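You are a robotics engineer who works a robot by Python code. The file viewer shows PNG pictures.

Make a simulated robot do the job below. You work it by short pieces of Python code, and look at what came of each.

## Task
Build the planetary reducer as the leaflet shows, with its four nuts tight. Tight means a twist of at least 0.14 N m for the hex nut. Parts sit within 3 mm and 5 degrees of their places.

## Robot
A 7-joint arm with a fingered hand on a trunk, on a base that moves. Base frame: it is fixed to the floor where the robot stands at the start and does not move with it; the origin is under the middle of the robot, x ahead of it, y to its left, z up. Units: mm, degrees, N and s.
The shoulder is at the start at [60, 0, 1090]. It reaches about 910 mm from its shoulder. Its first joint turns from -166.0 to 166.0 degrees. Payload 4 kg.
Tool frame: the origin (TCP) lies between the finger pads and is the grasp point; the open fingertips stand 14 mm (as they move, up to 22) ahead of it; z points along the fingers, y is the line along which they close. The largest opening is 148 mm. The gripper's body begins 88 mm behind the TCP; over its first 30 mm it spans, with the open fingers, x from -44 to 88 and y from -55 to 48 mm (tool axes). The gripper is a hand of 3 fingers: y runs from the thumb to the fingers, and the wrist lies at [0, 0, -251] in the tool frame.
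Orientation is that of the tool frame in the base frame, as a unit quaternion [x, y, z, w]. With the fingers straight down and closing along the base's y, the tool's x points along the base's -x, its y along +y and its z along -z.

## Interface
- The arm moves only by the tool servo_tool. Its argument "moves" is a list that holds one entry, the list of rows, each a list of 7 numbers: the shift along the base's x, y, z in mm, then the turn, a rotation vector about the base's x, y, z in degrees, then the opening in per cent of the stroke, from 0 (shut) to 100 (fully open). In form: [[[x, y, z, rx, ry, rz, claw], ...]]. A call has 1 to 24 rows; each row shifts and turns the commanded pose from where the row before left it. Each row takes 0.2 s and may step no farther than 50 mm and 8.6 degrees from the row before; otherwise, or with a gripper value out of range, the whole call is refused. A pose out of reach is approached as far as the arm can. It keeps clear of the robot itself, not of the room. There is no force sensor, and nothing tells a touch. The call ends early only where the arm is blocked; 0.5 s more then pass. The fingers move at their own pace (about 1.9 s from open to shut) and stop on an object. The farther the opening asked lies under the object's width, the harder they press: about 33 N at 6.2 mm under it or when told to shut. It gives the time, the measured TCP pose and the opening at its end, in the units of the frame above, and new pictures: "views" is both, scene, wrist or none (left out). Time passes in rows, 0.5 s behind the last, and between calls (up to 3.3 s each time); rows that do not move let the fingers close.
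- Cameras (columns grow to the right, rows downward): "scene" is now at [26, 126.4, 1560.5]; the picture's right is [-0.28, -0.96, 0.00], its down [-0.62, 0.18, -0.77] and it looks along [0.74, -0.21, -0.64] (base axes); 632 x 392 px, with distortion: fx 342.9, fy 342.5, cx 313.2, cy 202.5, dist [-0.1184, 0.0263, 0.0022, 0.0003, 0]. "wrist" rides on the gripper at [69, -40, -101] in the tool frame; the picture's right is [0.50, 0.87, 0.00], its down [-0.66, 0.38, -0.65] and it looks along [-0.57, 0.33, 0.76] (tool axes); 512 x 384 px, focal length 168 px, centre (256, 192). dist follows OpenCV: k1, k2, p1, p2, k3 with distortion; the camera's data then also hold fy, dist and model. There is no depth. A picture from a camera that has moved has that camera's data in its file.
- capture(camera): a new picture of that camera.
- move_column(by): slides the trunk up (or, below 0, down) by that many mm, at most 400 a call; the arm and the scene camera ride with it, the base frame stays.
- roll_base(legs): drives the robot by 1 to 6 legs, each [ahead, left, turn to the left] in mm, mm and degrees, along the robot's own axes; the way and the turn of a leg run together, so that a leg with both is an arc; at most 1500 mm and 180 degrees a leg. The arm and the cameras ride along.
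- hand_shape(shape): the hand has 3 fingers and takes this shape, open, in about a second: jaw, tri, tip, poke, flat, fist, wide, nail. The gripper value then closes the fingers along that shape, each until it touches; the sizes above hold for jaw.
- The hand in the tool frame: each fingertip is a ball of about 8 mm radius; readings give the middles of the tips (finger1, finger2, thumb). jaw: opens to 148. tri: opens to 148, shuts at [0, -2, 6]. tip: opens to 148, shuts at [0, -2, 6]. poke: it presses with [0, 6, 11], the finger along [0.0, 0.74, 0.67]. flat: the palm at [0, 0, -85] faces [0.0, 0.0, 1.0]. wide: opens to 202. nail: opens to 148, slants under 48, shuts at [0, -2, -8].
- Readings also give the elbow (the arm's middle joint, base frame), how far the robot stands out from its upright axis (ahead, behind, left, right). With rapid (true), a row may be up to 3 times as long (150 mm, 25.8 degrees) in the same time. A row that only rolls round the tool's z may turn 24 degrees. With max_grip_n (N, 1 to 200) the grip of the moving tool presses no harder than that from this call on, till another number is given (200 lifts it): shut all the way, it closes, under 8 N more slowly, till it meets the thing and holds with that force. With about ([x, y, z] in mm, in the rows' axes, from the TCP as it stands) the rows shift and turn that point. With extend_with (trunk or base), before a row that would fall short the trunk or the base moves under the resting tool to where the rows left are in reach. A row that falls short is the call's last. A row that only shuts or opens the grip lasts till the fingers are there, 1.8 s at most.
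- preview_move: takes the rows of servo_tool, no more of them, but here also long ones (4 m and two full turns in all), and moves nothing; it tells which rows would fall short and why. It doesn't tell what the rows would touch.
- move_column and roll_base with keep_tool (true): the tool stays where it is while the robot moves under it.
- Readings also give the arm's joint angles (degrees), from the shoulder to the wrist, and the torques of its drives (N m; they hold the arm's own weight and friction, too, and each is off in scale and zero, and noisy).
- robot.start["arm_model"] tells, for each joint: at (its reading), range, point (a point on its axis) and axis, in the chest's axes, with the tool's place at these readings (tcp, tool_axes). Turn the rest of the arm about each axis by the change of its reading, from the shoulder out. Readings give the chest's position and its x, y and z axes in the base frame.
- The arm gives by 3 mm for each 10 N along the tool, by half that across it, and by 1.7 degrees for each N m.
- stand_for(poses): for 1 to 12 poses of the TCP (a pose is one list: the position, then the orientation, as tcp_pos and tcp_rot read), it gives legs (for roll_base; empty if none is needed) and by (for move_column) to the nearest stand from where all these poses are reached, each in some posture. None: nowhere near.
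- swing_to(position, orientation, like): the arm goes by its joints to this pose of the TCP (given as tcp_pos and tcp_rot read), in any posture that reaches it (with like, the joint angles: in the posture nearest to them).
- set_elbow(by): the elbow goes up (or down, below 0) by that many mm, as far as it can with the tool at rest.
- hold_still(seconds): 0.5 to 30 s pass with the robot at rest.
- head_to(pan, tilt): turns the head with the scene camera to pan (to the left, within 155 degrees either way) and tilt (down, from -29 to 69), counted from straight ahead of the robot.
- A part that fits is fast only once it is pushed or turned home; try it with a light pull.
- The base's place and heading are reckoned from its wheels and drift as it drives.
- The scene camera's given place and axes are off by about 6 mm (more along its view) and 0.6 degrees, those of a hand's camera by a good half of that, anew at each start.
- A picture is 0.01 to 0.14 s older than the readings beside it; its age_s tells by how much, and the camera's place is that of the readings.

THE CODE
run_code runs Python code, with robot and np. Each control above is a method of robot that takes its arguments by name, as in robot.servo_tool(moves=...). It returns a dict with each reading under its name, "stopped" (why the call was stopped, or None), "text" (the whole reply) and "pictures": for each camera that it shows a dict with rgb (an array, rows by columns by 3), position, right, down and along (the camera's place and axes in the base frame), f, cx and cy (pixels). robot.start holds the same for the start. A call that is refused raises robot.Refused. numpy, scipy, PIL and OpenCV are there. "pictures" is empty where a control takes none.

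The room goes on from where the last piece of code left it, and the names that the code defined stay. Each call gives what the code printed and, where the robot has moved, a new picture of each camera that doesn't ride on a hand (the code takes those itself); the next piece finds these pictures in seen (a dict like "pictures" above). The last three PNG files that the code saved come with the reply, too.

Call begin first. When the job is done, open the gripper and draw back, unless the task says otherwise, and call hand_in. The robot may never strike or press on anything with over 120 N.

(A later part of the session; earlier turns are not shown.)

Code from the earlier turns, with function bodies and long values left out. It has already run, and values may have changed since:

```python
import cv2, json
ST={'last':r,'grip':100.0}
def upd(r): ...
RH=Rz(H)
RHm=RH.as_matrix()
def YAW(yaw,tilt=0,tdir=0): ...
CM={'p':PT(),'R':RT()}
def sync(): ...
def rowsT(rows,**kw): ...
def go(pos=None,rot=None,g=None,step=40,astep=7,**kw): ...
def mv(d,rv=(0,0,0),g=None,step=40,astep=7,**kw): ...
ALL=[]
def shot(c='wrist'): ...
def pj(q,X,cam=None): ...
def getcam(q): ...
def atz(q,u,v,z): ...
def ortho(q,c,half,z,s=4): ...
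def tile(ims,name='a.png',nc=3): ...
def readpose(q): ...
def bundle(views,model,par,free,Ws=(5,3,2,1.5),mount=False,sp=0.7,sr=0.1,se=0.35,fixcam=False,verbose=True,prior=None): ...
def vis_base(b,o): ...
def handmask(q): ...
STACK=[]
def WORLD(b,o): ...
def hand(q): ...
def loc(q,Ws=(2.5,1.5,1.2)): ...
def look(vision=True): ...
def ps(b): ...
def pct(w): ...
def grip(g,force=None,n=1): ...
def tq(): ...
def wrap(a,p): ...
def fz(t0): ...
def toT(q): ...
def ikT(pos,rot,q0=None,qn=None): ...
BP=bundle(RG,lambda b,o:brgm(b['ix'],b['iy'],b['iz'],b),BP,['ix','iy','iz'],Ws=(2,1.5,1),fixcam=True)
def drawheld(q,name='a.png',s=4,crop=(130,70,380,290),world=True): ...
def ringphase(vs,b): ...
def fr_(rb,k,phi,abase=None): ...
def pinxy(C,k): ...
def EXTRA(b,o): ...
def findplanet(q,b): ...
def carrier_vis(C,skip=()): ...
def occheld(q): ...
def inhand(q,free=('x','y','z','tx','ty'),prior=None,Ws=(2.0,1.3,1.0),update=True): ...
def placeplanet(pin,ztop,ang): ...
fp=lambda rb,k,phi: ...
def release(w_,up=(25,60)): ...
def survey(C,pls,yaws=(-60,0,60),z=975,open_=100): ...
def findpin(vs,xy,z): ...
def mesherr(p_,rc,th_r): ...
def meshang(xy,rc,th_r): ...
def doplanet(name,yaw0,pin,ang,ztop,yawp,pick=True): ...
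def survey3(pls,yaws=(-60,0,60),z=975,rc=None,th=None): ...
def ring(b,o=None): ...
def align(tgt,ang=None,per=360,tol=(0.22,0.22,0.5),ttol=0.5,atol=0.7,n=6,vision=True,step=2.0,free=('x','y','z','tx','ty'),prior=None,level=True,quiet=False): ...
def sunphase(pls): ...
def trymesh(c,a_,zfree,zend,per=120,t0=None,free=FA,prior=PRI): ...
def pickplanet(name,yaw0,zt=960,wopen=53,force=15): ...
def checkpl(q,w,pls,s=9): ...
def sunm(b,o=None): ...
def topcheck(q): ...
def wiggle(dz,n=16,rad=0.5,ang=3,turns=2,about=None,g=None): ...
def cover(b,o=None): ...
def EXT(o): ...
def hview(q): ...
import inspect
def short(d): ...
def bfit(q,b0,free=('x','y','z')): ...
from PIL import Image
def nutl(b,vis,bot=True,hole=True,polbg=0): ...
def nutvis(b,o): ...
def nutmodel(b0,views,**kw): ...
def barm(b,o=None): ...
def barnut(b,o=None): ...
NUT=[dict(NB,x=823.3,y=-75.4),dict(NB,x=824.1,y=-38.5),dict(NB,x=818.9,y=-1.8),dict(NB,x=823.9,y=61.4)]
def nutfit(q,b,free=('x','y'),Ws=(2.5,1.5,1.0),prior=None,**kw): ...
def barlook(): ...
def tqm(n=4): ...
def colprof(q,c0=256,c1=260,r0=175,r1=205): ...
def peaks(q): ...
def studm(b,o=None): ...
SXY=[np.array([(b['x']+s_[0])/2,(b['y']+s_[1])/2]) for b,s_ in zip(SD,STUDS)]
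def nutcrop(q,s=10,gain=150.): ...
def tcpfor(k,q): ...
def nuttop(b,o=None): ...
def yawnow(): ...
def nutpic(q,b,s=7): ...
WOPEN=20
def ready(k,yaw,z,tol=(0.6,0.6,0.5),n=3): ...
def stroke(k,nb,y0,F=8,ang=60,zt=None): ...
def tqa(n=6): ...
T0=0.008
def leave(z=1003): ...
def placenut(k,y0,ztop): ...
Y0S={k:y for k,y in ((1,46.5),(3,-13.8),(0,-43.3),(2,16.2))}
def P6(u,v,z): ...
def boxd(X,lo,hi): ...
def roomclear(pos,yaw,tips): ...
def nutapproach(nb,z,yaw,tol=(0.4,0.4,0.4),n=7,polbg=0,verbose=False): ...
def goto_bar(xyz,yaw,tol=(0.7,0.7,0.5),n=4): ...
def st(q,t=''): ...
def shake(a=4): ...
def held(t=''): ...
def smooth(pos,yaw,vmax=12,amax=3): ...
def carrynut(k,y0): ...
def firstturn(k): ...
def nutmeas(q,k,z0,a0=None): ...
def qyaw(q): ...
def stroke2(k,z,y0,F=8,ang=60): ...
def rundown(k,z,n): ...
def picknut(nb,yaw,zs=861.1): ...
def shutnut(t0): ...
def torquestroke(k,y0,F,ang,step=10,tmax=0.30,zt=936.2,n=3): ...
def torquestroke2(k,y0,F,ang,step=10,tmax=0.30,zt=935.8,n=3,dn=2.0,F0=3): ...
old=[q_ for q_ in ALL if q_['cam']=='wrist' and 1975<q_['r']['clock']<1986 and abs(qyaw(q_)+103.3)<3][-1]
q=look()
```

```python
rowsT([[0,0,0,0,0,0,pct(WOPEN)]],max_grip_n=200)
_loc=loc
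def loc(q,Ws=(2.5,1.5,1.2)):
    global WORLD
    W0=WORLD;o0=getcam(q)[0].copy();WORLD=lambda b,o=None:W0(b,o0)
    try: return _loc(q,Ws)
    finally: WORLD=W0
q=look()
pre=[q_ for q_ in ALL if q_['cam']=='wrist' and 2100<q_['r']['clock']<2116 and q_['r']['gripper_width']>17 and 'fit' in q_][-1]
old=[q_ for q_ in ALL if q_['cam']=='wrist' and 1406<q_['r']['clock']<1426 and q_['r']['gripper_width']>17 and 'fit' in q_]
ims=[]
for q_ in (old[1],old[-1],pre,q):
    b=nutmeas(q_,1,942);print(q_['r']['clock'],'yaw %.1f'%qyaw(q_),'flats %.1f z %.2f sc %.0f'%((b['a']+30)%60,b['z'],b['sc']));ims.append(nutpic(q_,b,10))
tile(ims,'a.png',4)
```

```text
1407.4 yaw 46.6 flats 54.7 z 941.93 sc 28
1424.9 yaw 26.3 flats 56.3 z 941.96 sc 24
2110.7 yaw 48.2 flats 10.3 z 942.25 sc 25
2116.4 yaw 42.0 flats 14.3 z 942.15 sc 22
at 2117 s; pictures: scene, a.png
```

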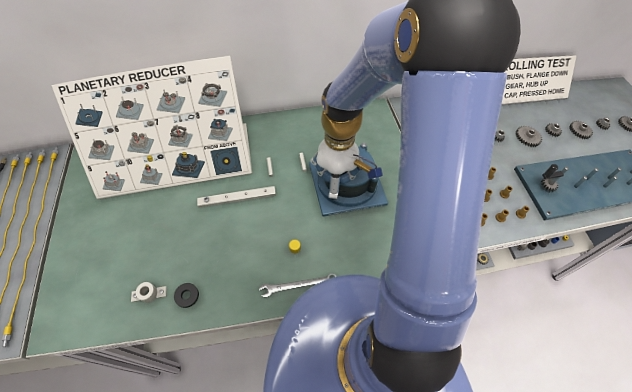

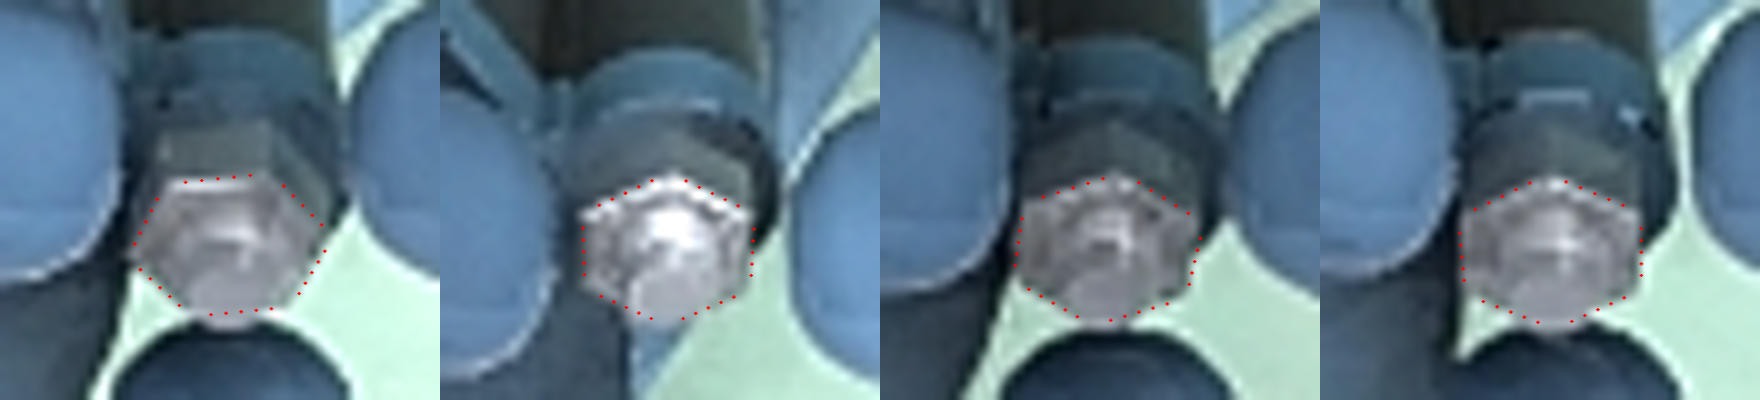

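```python
def track(k,t0,t1,maxn=40,dmax=190):
    out=[]
    for q_ in ALL:
        if q_['cam']!='wrist' or 'sd' not in q_ or not t0<=q_['r']['clock']<=t1: continue
        c=np.array([*SXY[k],942.]);o=getcam(q_)[0]
        if np.linalg.norm(c-o)>dmax or (c-o)@getcam(q_)[1][:,2]<20: continue
        u,v=pj(q_,c)
        if not(15<u<497 and 15<v<300): continue
        m=handmask(q_)
        if m[int(v)-6:int(v)+7,int(u)-6:int(u)+7].mean()>0.25: continue
        out.append(q_)
    if len(out)>maxn: out=[out[int(i)] for i in np.linspace(0,len(out)-1,maxn)]
    return out
qq=track(1,1424,2118,40);ims=[]
for q_ in qq:
    b=nutmeas(q_,1,942);im=ortho(q_,[*SXY[1]],11,942,s=10)
    cv2.putText(im,'%d %.0f'%(q_['r']['clock'],(b['a']+30)%60),(3,18),cv2.FONT_HERSHEY_SIMPLEX,0.6,(255,255,0),2);ims.append(im)
tile(ims,'a.png',8)
```

```text
at 2117 s; pictures: a.png
```

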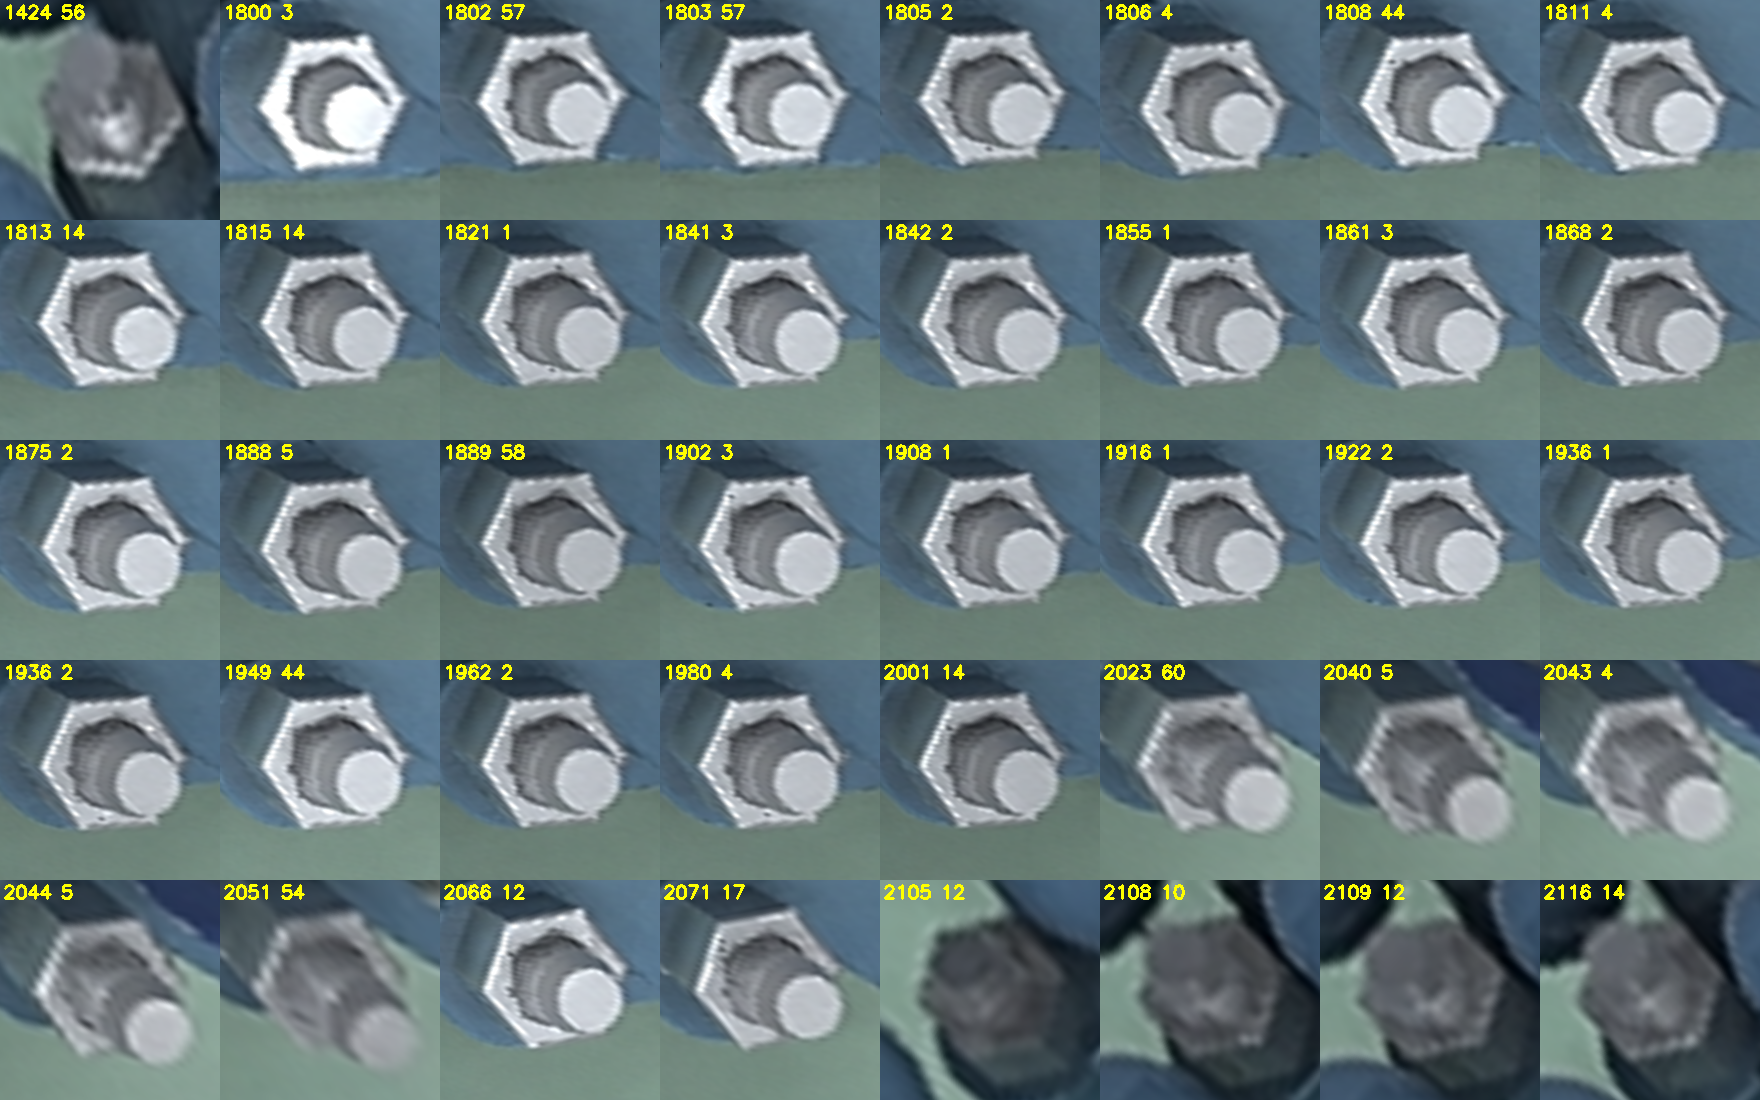

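```python
n1,tm=torquestroke(1,14,15,27,step=4.5,tmax=0.31,zt=936.2)
```

```text
e [ 0.6  0.5 -0. ] z 942.10 flats at hand -0.5 sc 24 open T7 -0.003
grip 3.0 [[8.7, 5.1, -7.7], [-10.8, 6.4, -7.7], [0.0, -9.6, -8.3]]
 closed T7 -0.028 F [-3. -1.  9.]
 yaw 10 T7 0.025 w 3.0 F [ 0. -2. 10.] r [ 8. 10.  7.] z [-8.9 -8.9 -9.1]
 hand turned 4.5 nut turned -0.9 (mod 60) z 942.27 flats at 14.4 sc 27
at 2126 s; pictures: scene, a.png
```

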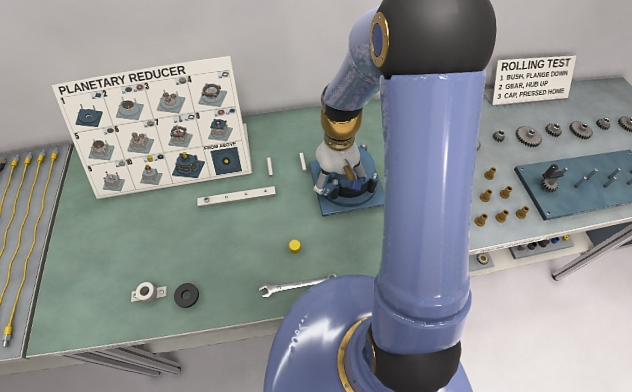

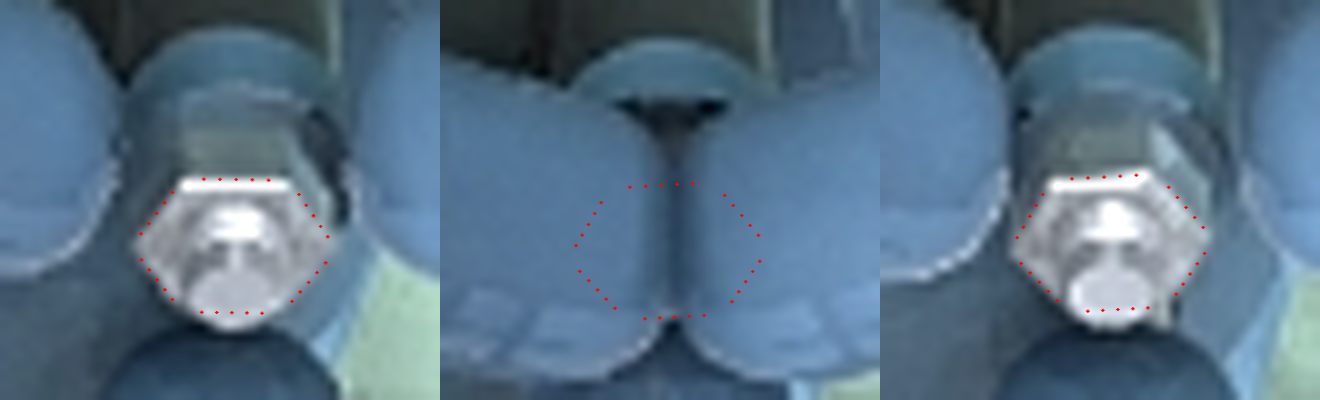

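```python
def Dstats(t0,t1,yw=None):
    qq=[q_ for q_ in ALL if q_['cam']=='wrist' and 'sd' in q_ and t0<=q_['r']['clock']<=t1 and hand(q_)[0][1]<-240 and (yw is None or abs(qyaw(q_)-yw)<12)]
    D=np.array([q_['D'] for q_ in qq]);return len(qq),D.mean(0).round(2),D.std(0)[:3].round(2)
for a_,b_,yw in ((1270,1425,46),(1270,1425,-13),(1270,1425,20),(1640,1762,-14),(1640,1762,-74),(1900,1999,-43),(1900,1999,-100),(2000,2095,-43),(2000,2095,-95),(2100,2118,46),(2118,2130,12)):
    try: print(a_,b_,yw,*Dstats(a_,b_,yw))
    except Exception as e: print(a_,b_,yw,'none')
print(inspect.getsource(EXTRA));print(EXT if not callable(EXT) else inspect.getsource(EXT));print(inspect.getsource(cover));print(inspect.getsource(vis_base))
```

```text
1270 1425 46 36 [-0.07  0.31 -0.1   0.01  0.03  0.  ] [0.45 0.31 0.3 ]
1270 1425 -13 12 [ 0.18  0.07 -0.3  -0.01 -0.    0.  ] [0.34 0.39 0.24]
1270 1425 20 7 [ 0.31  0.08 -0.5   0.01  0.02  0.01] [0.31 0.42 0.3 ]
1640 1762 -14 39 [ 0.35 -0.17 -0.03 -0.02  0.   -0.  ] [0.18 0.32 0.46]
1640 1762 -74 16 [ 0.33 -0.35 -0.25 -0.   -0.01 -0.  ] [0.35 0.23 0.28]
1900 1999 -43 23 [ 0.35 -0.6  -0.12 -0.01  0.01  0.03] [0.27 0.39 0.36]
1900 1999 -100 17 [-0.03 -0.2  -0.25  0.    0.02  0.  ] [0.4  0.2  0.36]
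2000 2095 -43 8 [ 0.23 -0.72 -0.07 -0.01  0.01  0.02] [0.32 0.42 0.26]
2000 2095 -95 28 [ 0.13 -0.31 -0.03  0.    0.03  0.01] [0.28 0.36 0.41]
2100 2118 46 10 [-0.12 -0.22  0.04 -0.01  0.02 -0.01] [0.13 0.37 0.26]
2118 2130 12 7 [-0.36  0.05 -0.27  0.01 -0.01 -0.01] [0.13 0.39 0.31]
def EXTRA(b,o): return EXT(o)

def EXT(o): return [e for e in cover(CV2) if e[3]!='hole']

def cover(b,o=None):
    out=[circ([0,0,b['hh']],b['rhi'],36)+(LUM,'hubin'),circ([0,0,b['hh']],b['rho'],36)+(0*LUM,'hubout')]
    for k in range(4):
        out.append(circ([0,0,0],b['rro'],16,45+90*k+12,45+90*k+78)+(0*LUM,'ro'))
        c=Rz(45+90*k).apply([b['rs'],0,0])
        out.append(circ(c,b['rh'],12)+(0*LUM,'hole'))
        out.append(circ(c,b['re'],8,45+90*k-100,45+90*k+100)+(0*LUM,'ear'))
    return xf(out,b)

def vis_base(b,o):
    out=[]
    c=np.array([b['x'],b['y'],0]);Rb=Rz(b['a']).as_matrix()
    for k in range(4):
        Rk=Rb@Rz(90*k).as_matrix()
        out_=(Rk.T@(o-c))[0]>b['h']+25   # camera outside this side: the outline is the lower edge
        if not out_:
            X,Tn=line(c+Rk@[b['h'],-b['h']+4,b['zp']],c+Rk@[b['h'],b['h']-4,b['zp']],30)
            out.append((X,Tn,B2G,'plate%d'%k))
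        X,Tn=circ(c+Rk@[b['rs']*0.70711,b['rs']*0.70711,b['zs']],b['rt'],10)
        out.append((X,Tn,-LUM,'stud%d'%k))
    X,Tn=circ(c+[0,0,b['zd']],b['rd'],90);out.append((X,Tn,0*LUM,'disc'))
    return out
at 2126 s; pictures: none, as the robot has not moved
```

```python
qs=[]
for i in range(5):
    upd(robot.hold_still(seconds=0.5 if i<3 else 15));qs.append(look());b=nutmeas(qs[-1],1,942.2);print(qs[-1]['r']['clock'],'flats %.1f z %.2f'%((b['a']+30)%60,b['z']),CM['p'])
A=np.array([q_['rgb'].astype(float).mean(2) for q_ in qs]);A=A/A.mean((1,2),keepdims=True)*A.mean()
sd=A.std(0);print(np.percentile(sd,[50,90,99,99.9]))
im=np.clip(sd*25,0,255).astype(np.uint8)
tile([cv2.resize(qs[0]['rgb'][0:280,40:360],None,fx=3,fy=3,interpolation=cv2.INTER_CUBIC),cv2.resize(np.dstack([im]*3)[0:280,40:360],None,fx=3,fy=3,interpolation=cv2.INTER_NEAREST)],'a.png',2)
```

```text
2126.0 flats 15.1 z 942.27 [ 766.96 -253.69  936.7 ]
2126.5 flats 15.4 z 942.21 [ 766.94 -253.69  936.64]
2127.0 flats 15.3 z 942.24 [ 766.96 -253.72  936.63]
2142.0 flats 14.7 z 942.30 [ 767.01 -253.72  936.56]
2157.0 flats 14.2 z 942.19 [ 767.   -253.74  936.5 ]
[ 0.64  1.06  4.14 12.17]
at 2157 s; pictures: scene, a.png
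```

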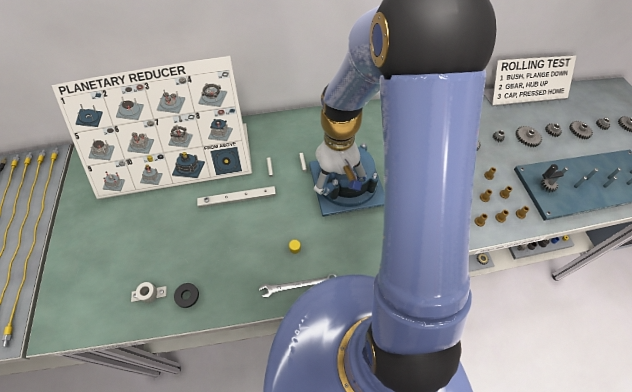

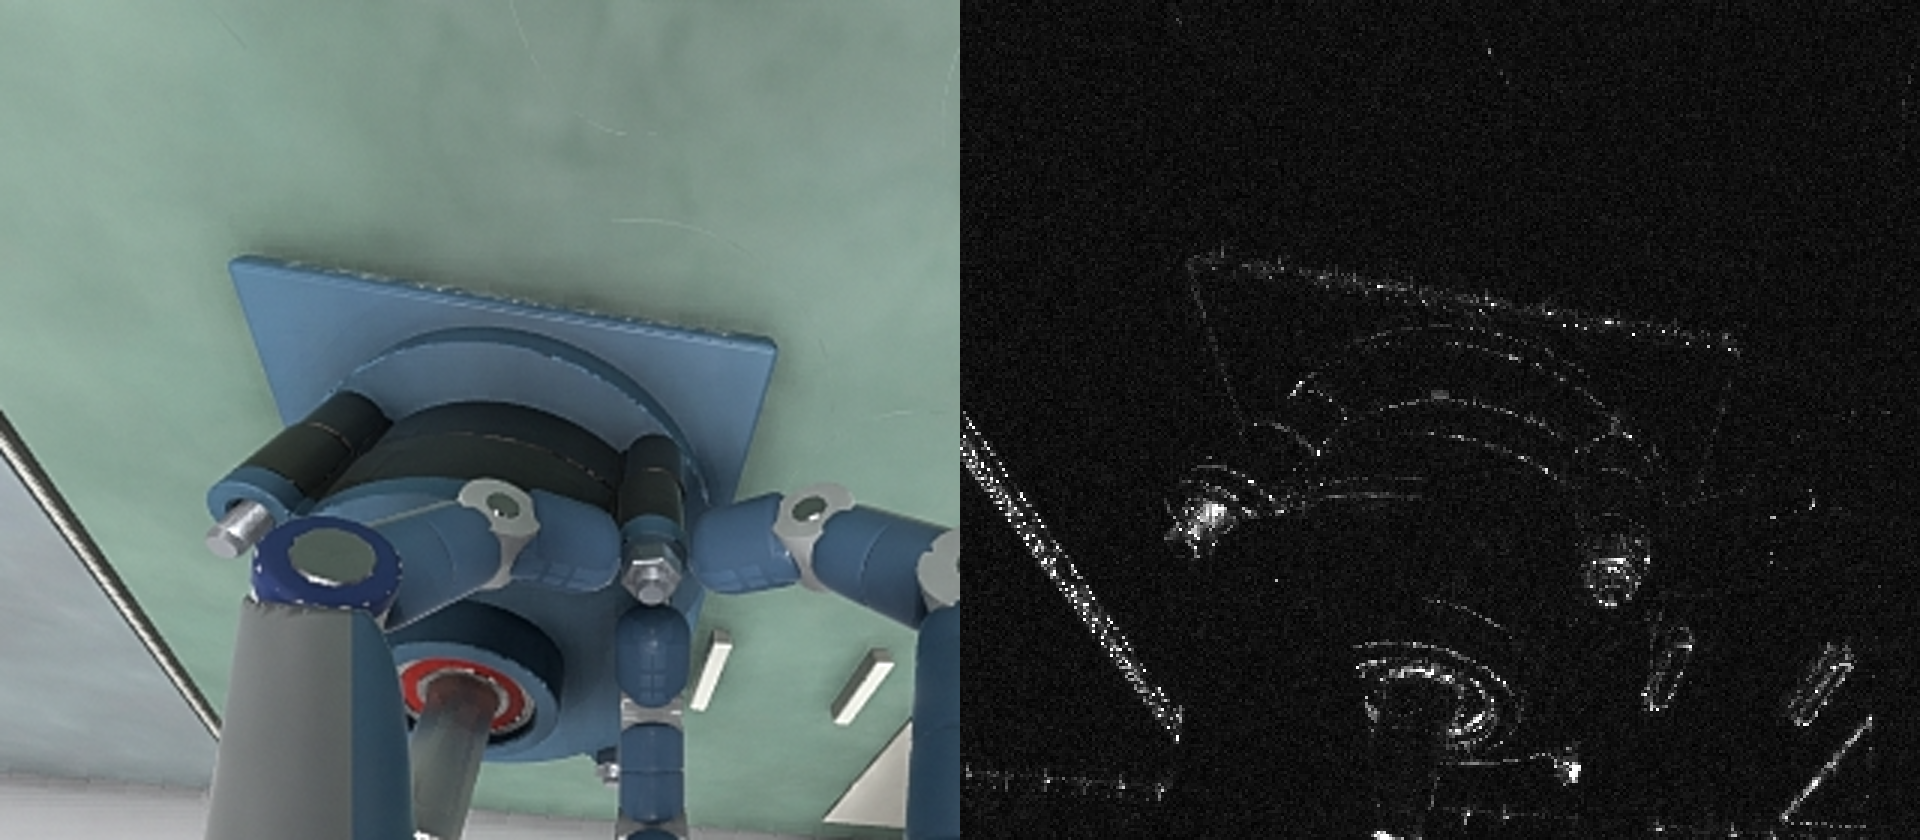

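```python
qL=leave()
q,t0_=picknut(NUT[3],30)
q=shutnut(t0_)
```

```text
3 [-0.08 -1.03  0.4 ] [ 0.18 -0.07 -0.01] nut 823.35 61.19
   8 [ 0.9  -0.52 -0.26] [-0.33 -0.24  0.3 ] nut 823.78 61.34
[822.88  61.87 862.26] [ 1.1 -0.  -0.4]
grip 9.4 [[10.7, 5.2, -8.9], [-11.2, 6.8, -7.9], [0.2, -12.1, -9.2]]
shut 9.4 [[10.7, 5.2, -8.9], [-11.2, 6.8, -7.9], [0.2, -12.1, -9.2]] [822.9  62.1 863.3]
[0.6 0.7 1.3]
up 9.1 [[10.7, 5.2, -8.9], [-10.4, 5.4, -9.6], [0.2, -12.1, -9.2]] [823.2  61.5 866.7]
wait 9.1 [[9.8, 4.8, -9.4], [-10.3, 6.1, -9.1], [0.2, -12.1, -9.2]] [823.2  61.6 866.4]
shake 8.8 [[9.8, 4.8, -9.4], [-9.8, 4.6, -8.1], [-0.5, -12.8, -8.5]] [823.3  62.7 870.7]
wait 7.9 [[11.0, 4.6, -8.2], [-10.4, 5.4, -7.7], [-0.2, -11.0, -8.8]] [823.5  62.6 870.6]
at 2186 s; pictures: scene, b.png, a.png
```

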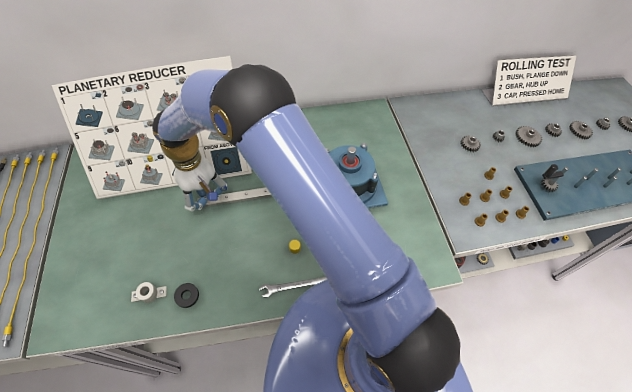

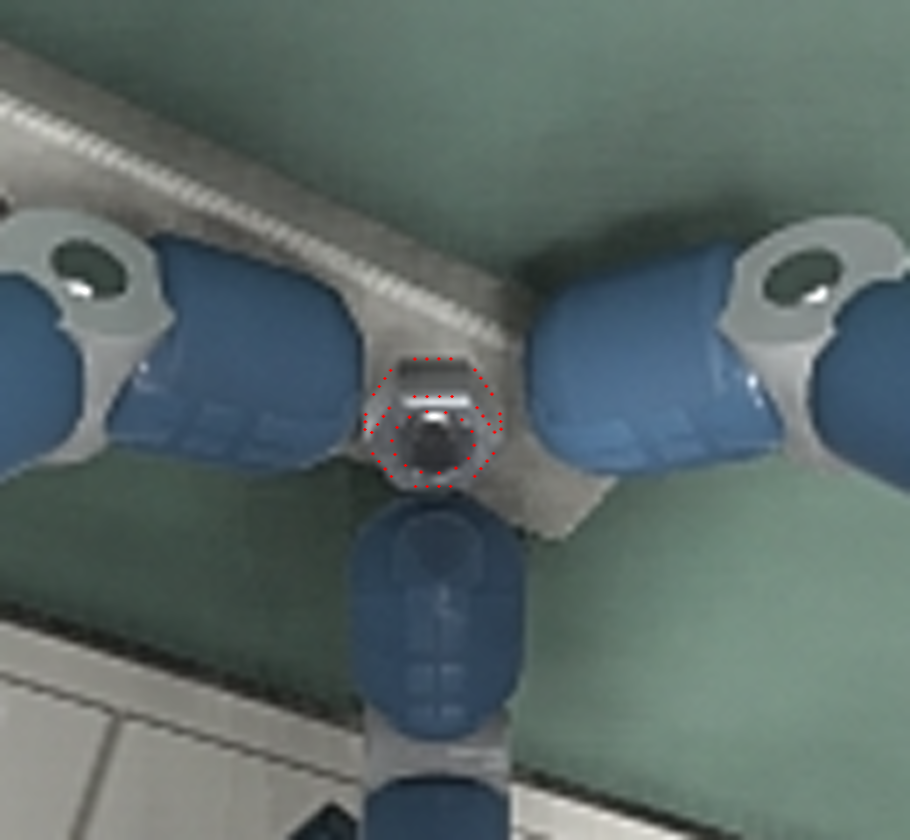

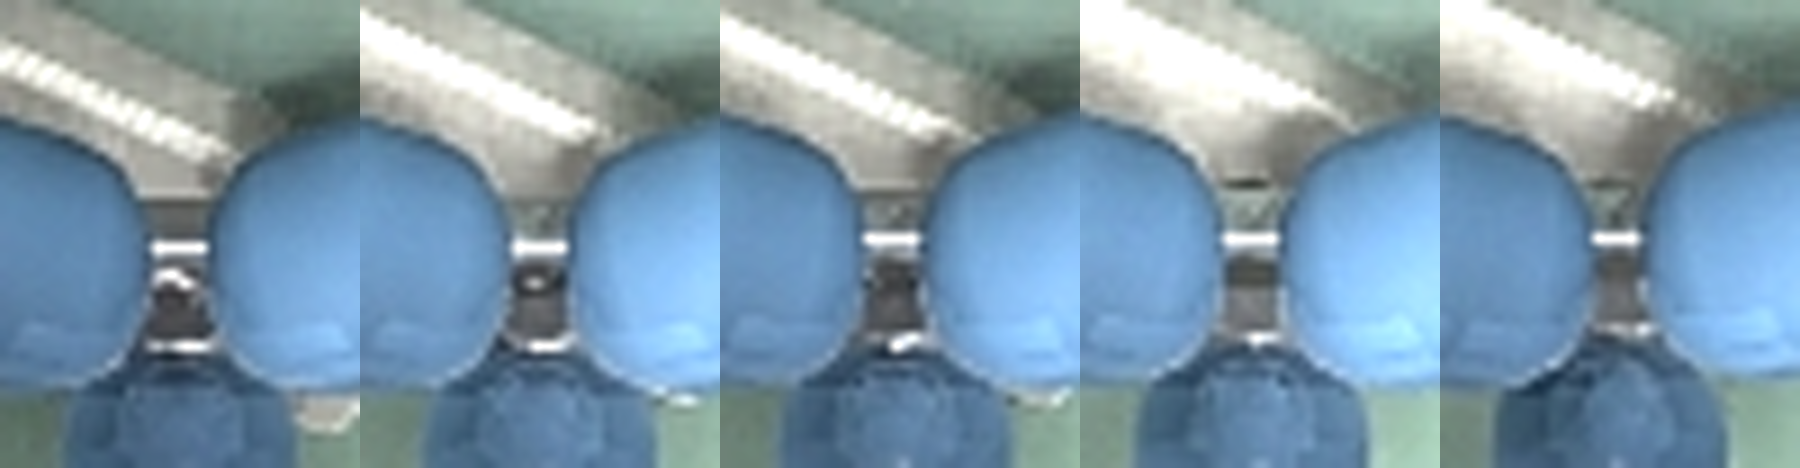

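```python
q=carrynut(2,Y0S[2])
Image.fromarray(nutcrop(q,12)).save('a.png')
q,t0_=placenut(2,Y0S[2],3.2)
```

```text
up 8.2 [823.  63. 885.]
out 8.7 [ 825. -160.  890.]
high 8.3 [ 825. -165. 1000.]
over 8.1 [ 770. -351. 1000.]
down 8.1 [ 770. -351.  970.]
 7.4 [ 771. -351.  958.]
[ 770.62 -351.12  958.26] [0.15 0.12 0.16 0.04 0.05 0.05] [ 0.82  0.18  0.66  0.02  0.   -0.01]
[ 770.12 -351.77  952.81] [ 770.46 -350.54]
[ 0.06 -0.43] nut top ~954.5 [-0.7 -0.5  1.3] 7.6
[0.28 0.12] nut top ~954.0 [-1.2  0.1  0.8] 7.7
[-0.54  0.51] nut top ~952.2 [-0.4  0.   1.3] 7.7
[0.81 0.42] nut top ~951.5 [ 1.1 -0.2  0.4] 0.0
[-0.34 -0.4 ] nut top ~950.8 [-0.1 -0.5  0.1] 0.0
[ 0.4  -0.12] nut top ~949.7 [ 0.5 -0.   1.8] 0.0
[0.2  0.08] nut top ~949.0 [ 0.7 -0.2  1.7] 0.0
[ 0.17 -0.12] nut top ~948.4 [-0.6 -0.3  2.8] 0.0
at 2216 s; pictures: scene, a.png, b.png
```

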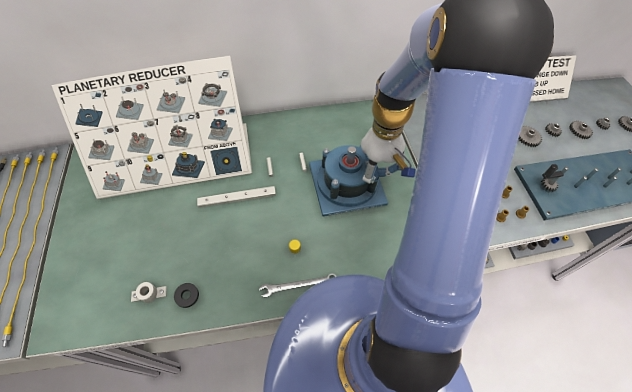

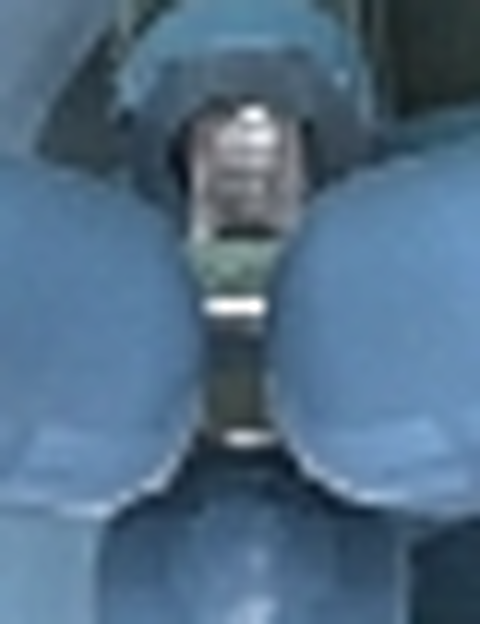

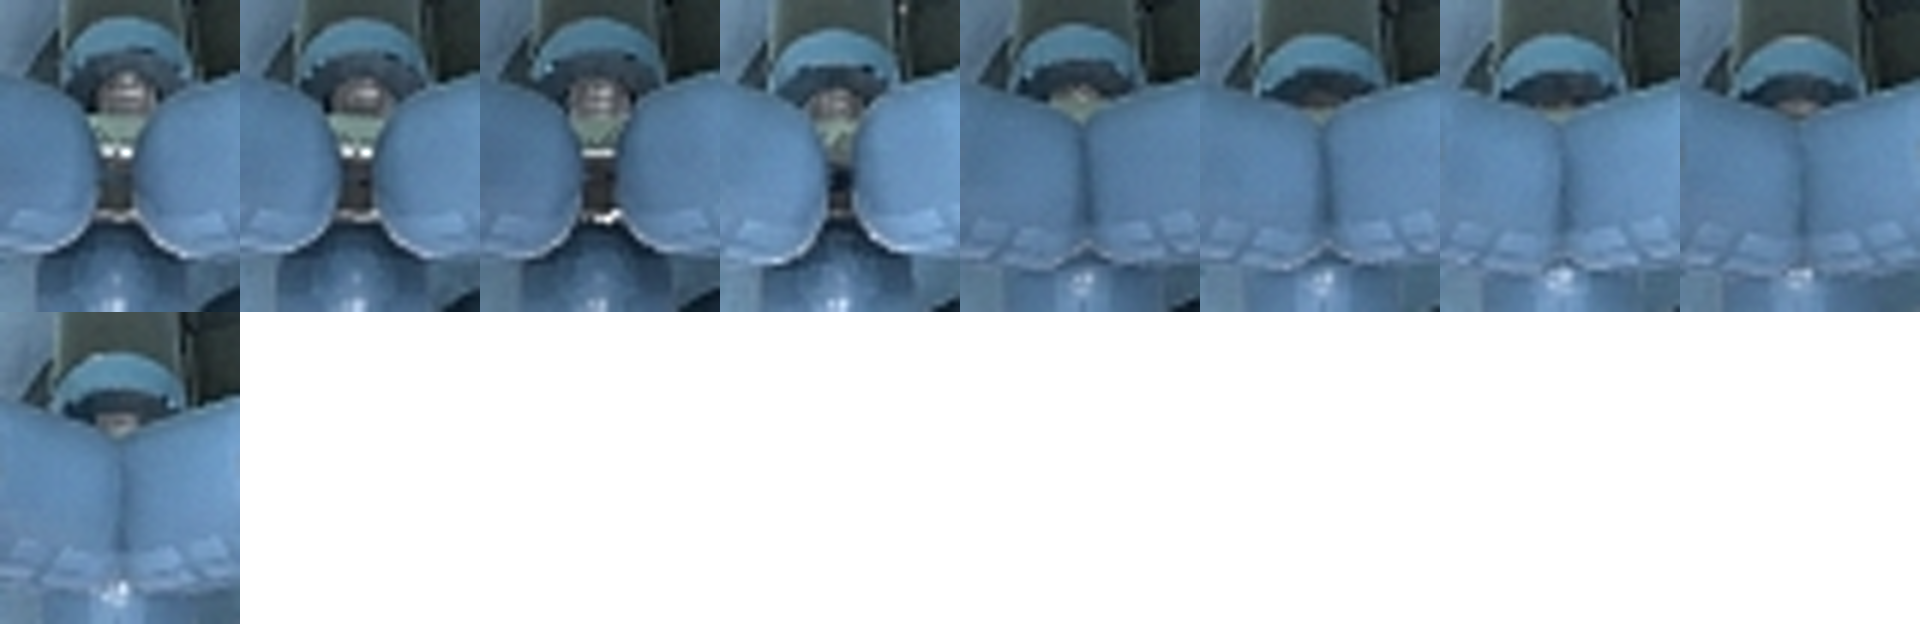

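```python
grip(pct(WOPEN),200,2);q=look();nb=nutmeas(q,2,947);print(ps(nb),nb['sc'],CM['p'],'flats',(nb['a']+30)%60)
Image.fromarray(nutpic(q,nb,14)).save('a.png')
```

```text
grip 20.0 [[15.5, 9.4, -8.1], [-15.5, 9.2, -7.5], [0.4, -17.8, -8.4]]
xyz 770.14 -350.53 947.34 tilt 0.00 0.00 a 47.08 33.548158057609584 [ 770.63 -350.49  944.27] flats 17.084068434745888
at 2217 s; pictures: scene, a.png
```

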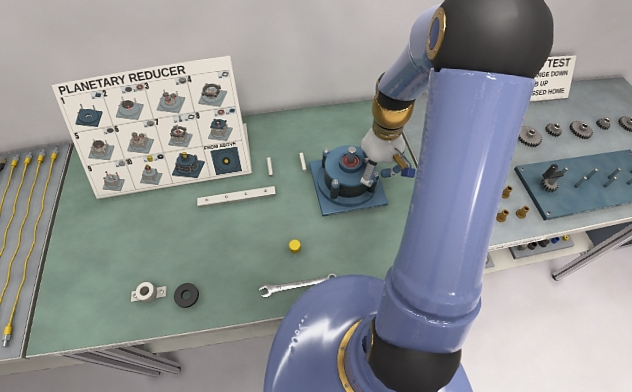

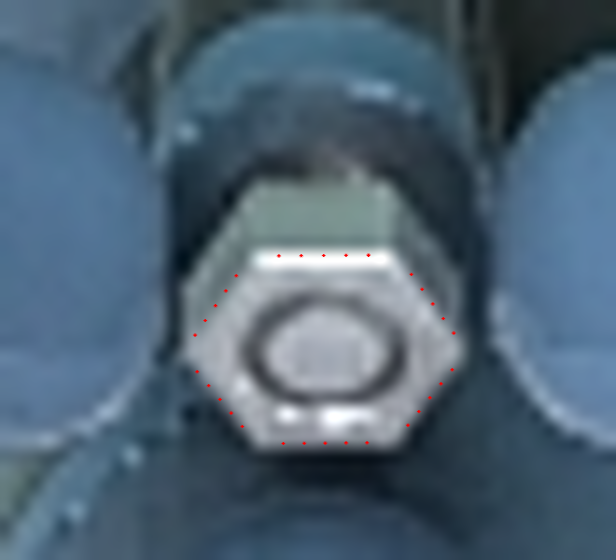

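```python
q,e=ready(2,Y0S[2],939.5);t0_=tq();grip(0,8,2);mv([0,0,-1.0]);print(fz(t0_)[:3].round(1))
nb,q=firstturn(2)
assert 946<nb['z']<948.2
nb,zn=rundown(2,nb['z'],13)
```

```text
grip 9.8 [[10.1, 6.6, -9.1], [-11.0, 6.5, -8.5], [0.0, -12.8, -9.4]]
[ 2.7 -0.5 -0. ]
grip 20.8 [[16.1, 9.4, -8.1], [-16.3, 8.7, -7.7], [0.1, -19.5, -7.3]]
first xyz 770.29 -350.37 947.07 tilt 0.00 0.00 a 49.28 22.608332546026197 [ 770.4 -350.2  939.3]
e [-0.   0.   0.5] z 946.85 lag 15 sc 17 w 9.5 T7 0.02
e [-0.  -0.9 -0.2] z 946.76 lag 2 sc 17 w 9.7 T7 -0.04
e [-0.8 -0.1 -0.4] z 946.27 lag 7 sc 25 w 10.0 T7 -0.06
e [-0.4  0.3  0.2] z 946.20 lag 5 sc 26 w 9.1 T7 0.01
e [-0.5 -0.3  0.2] z 945.74 lag 2 sc 20 w 10.0 T7 0.06
e [-0.   0.1 -0.1] z 945.82 lag 5 sc 26 w 8.7 T7 -0.05
e [-0.6  0.4 -0.5] z 945.73 lag -0 sc 23 w 10.7 T7 0.05
e [ 0.8 -0.7 -0.3] z 945.09 lag 6 sc 24 w 9.6 T7 0.06
e [-0.1  0.8 -0.2] z 945.62 lag 10 sc 18 w 10.9 T7 0.04
e [-0.3 -0.1  0.2] z 944.77 lag 9 sc 21 w 4.1 T7 0.00
e [ 0.   0.1 -0.1] z 944.57 lag 3 sc 27 w 9.6 T7 -0.03
e [ 0.1 -0.7  0.5] z 944.42 lag 7 sc 21 w 8.7 T7 -0.02
e [ 0.2  0.3 -0.2] z 944.04 lag 13 sc 17 w 10.0 T7 0.01
at 2314 s; pictures: scene, a.png
```

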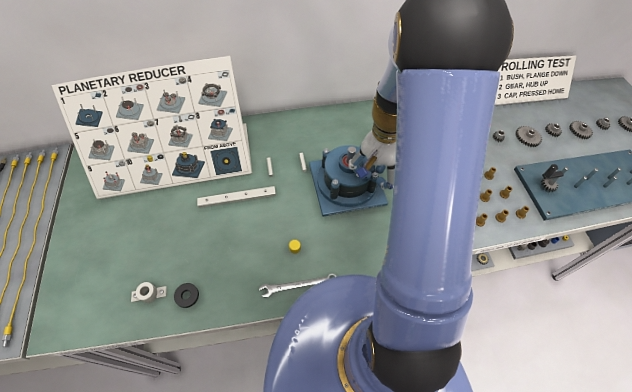

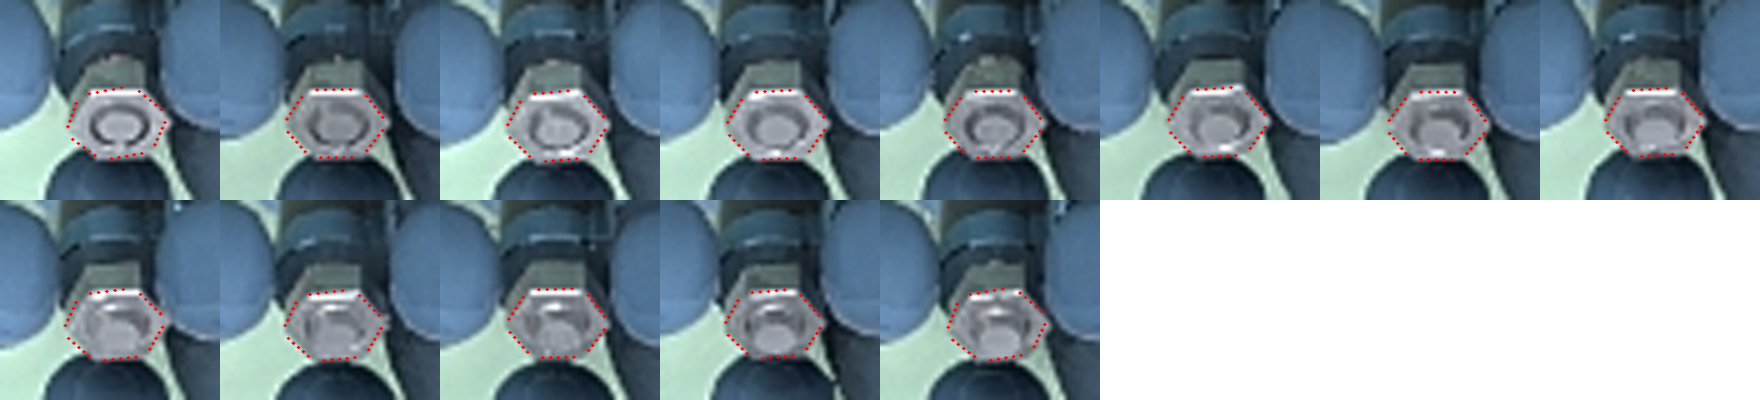

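```python
def stroke2(k,z,y0,F=8,ang=60):
    q,e=ready(k,y0,max(936.2,z-10),tol=(0.8,0.8,0.5),n=3);t0=tq()
    r=rowsT([[0,0,0,0,0,0,0]]*2,max_grip_n=F);f1=fz(t0)[2];w1=r['gripper_width']
    r=mv([0,0,0],[0,0,-ang],astep=10);t7=tq()[6]-T0;w2=r['gripper_width'];f2=fz(t0)[2];tips=np.array(r['fingertips'])
    rowsT([[0,0,0,0,0,0,pct(WOPEN)]],max_grip_n=200)
    q2=look();yw=qyaw(q2);nb2=nutmeas(q2,k,max(z-0.2,941.9),(yw+30,yw+45,yw+60,yw+75));lag=wrap(nb2['a']+30-yw,60)
    print('e',e.round(1),'z %.2f lag %.0f sc %.0f w %.1f %.1f Fz %.0f %.0f T7 %.2f'%(nb2['z'],lag,nb2['sc'],w1,w2,f1,f2,t7),np.hypot(tips[:,0],tips[:,1]).round(0))
    return nb2,q2,t7,lag
nb,zn=rundown(2,944.2,12)
```

```text
e [ 0.6 -0.4  0.3] z 944.20 lag 6 sc 24 w 9.8 9.3 Fz 1 2 T7 -0.03 [12. 12. 13.]
e [ 0.4  0.2 -0.2] z 943.39 lag 8 sc 21 w 10.0 9.0 Fz -1 1 T7 0.03 [12. 13. 12.]
e [-0.7  0.2 -0.3] z 943.62 lag 2 sc 22 w 10.6 10.2 Fz -0 0 T7 -0.02 [12. 13. 12.]
e [-0.5 -0.1 -0.1] z 943.57 lag 3 sc 21 w 9.5 9.4 Fz -1 -0 T7 0.03 [13. 13. 11.]
e [-0.1  0.2 -0.4] z 943.05 lag 2 sc 23 w 8.8 8.3 Fz 1 1 T7 -0.03 [12. 13. 12.]
e [ 0.2 -0.1  0.2] z 942.93 lag 1 sc 23 w 9.3 8.2 Fz -0 9 T7 -0.03 [12. 10. 11.]
e [ 0.2 -0.7  0.3] z 942.53 lag 4 sc 22 w 10.1 9.6 Fz 0 2 T7 -0.03 [11. 13. 12.]
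e [-0.4 -0.4 -0.8] z 943.15 lag -3 sc 13 w 9.2 6.6 Fz 1 7 T7 0.07 [10. 12. 10.]
e [ 0.3 -0.3 -0.1] z 942.62 lag -1 sc 21 w 8.0 6.8 Fz -1 9 T7 -0.01 [10. 11. 10.]
e [0.5 0.2 0.1] z 942.08 lag -1 sc 18 w 9.5 8.2 Fz 1 5 T7 -0.03 [10. 12. 11.]
e [ 0.6  0.3 -0.6] z 942.13 lag 15 sc 17 w 5.0 5.7 Fz 8 11 T7 0.01 [11.  9.  8.]
stalled
at 2393 s; pictures: scene, a.png
```

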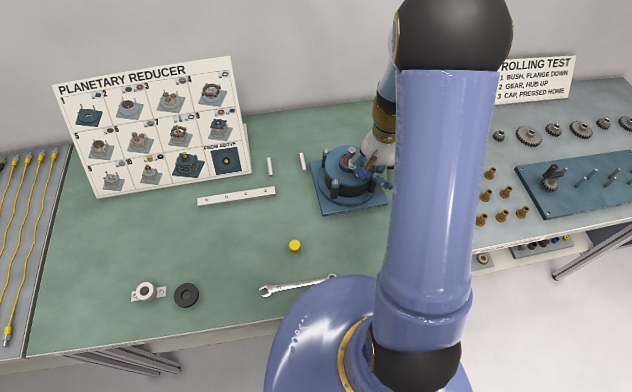

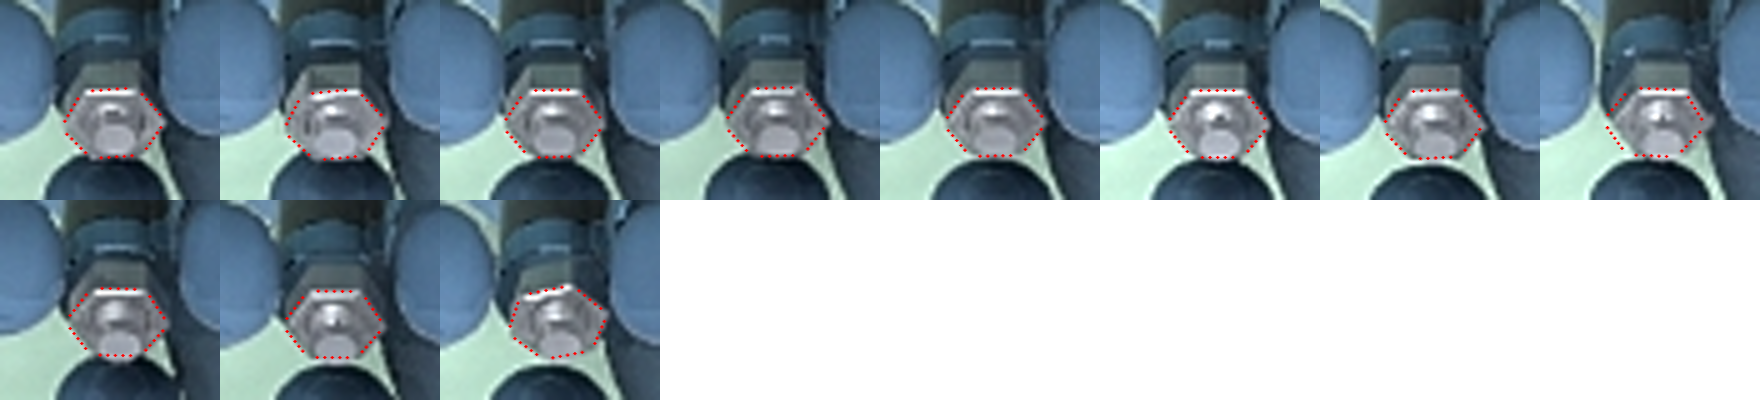

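```python
qL=leave()
s=shot('scene')
pA=atz(s,264,291,851);pB=atz(s,333,277,851);print(pA,pB,np.linalg.norm(pA-pB))
for yw in (0,60,-60,-120,120,180):
    print(yw,ikT([575,-130,850],YAW(yw)))
```

```text
[569.09 -49.21 851.  ] [ 574.   -207.49  851.  ] 158.3600601870458
0 (array([-31.04,  30.71,  -0.  , 147.  ,   0.28,  -0.11, -29.5 ]), np.float64(25.575389044269173))
60 (array([-31.11,  30.71,  -0.06, 147.  , -14.3 ,  -0.12, -74.91]), np.float64(25.59953536180123))
-60 (array([-30.96,  30.71,   0.07, 147.  ,  16.69,  -0.12,  14.07]), np.float64(25.659415580707336))
-120 (array([-30.85,  30.7 ,   0.18, 147.  ,  37.28,  -0.16,  53.47]), np.float64(25.761234225030783))
120 (array([ -31.23,   30.7 ,   -0.17,  147.  ,  -36.3 ,   -0.15, -112.89]), np.float64(25.72269468339177))
180 (array([-30.64,  30.7 ,   0.42, 147.  ,  59.95,  -0.25,  90.79]), np.float64(25.777439321422968))
at 2395 s; pictures: scene
```

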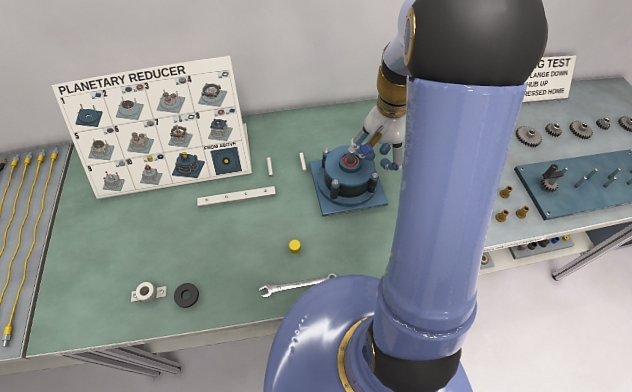

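```python
print(RH.as_rotvec(degrees=True),np.degrees(np.arctan2(RHm[1,0],RHm[0,0])))
go([760,-300,1045],YAW(0),step=20)
r=upd(robot.roll_base(legs=[[-80,0,0]]));print(r['stopped'],r['robot x, y, heading']);sync();print(CM['p'])
```

```text
[ 0.    0.   11.47] 11.471461930125324
None [276.3, -201.3, 11.2]
[ 682.22 -298.79 1045.1 ]
at 2398 s; pictures: scene
```

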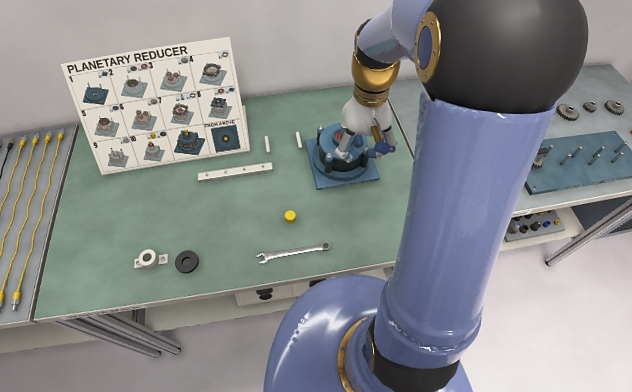

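```python
vs=[]
for yw in (0,-90,-180,-90,0,80):
    go([817,-301,1012],YAW(yw),step=25,astep=15);q=shot()
    q['occ']=list(STACK)+[(BP['x'],BP['y'],BP['rd']-1.5,BP['zp'],BP['zd'])];o0=getcam(q)[0].copy()
    bundle([q],lambda b,o:WORLD(b,o0),BP,[],Ws=(5,3,2,1.2),verbose=False,sp=2.5,sr=0.25);q['occ']=None;vs.append(q)
    CM['p']=readpose(q)[0];print(yw,q['D'].round(2),q['sd'].round(2))
D=np.mean([q['D'] for q in vs],0);print(D)
ims=[]
for k in range(4):
    for q in vs:
        c=np.array([*SXY[k],942.]);o=getcam(q)[0];u,v=pj(q,c);vis=handmask(q)[int(v)-6:int(v)+7,int(u)-6:int(u)+7].mean()<0.1
        im=ortho(q,SXY[k],11,942,s=10)
        if vis:
            b=nutmeas(q,k,942);cv2.putText(im,'%d: %.0f z%.1f'%(k,(b['a']+30)%60,b['z']),(3,18),cv2.FONT_HERSHEY_SIMPLEX,0.6,(255,255,0),2)
        ims.append(im)
tile(ims,'a.png',6)
```

```text
0 [ 1.19  0.16  0.47 -0.15  0.56  0.09] [0.19 0.17 0.24 0.08 0.09 0.09]
-90 [ 0.72 -0.57 -0.77 -0.08  0.29  0.05] [0.18 0.18 0.25 0.09 0.09 0.09]
-180 [-0.08  0.11 -0.16 -0.28  0.03 -0.2 ] [0.2  0.2  0.24 0.09 0.12 0.11]
-90 [ 0.32  0.08 -0.45  0.01  0.34  0.07] [0.18 0.18 0.24 0.09 0.09 0.09]
0 [ 0.73 -0.25  0.31 -0.23  0.55 -0.01] [0.19 0.17 0.24 0.08 0.09 0.09]
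80 [ 0.02  0.09  1.16 -0.33  0.39 -0.1 ] [0.19 0.19 0.25 0.09 0.09 0.09]
[ 0.48 -0.06  0.09 -0.18  0.36 -0.02]
at 2408 s; pictures: scene, a.png
```

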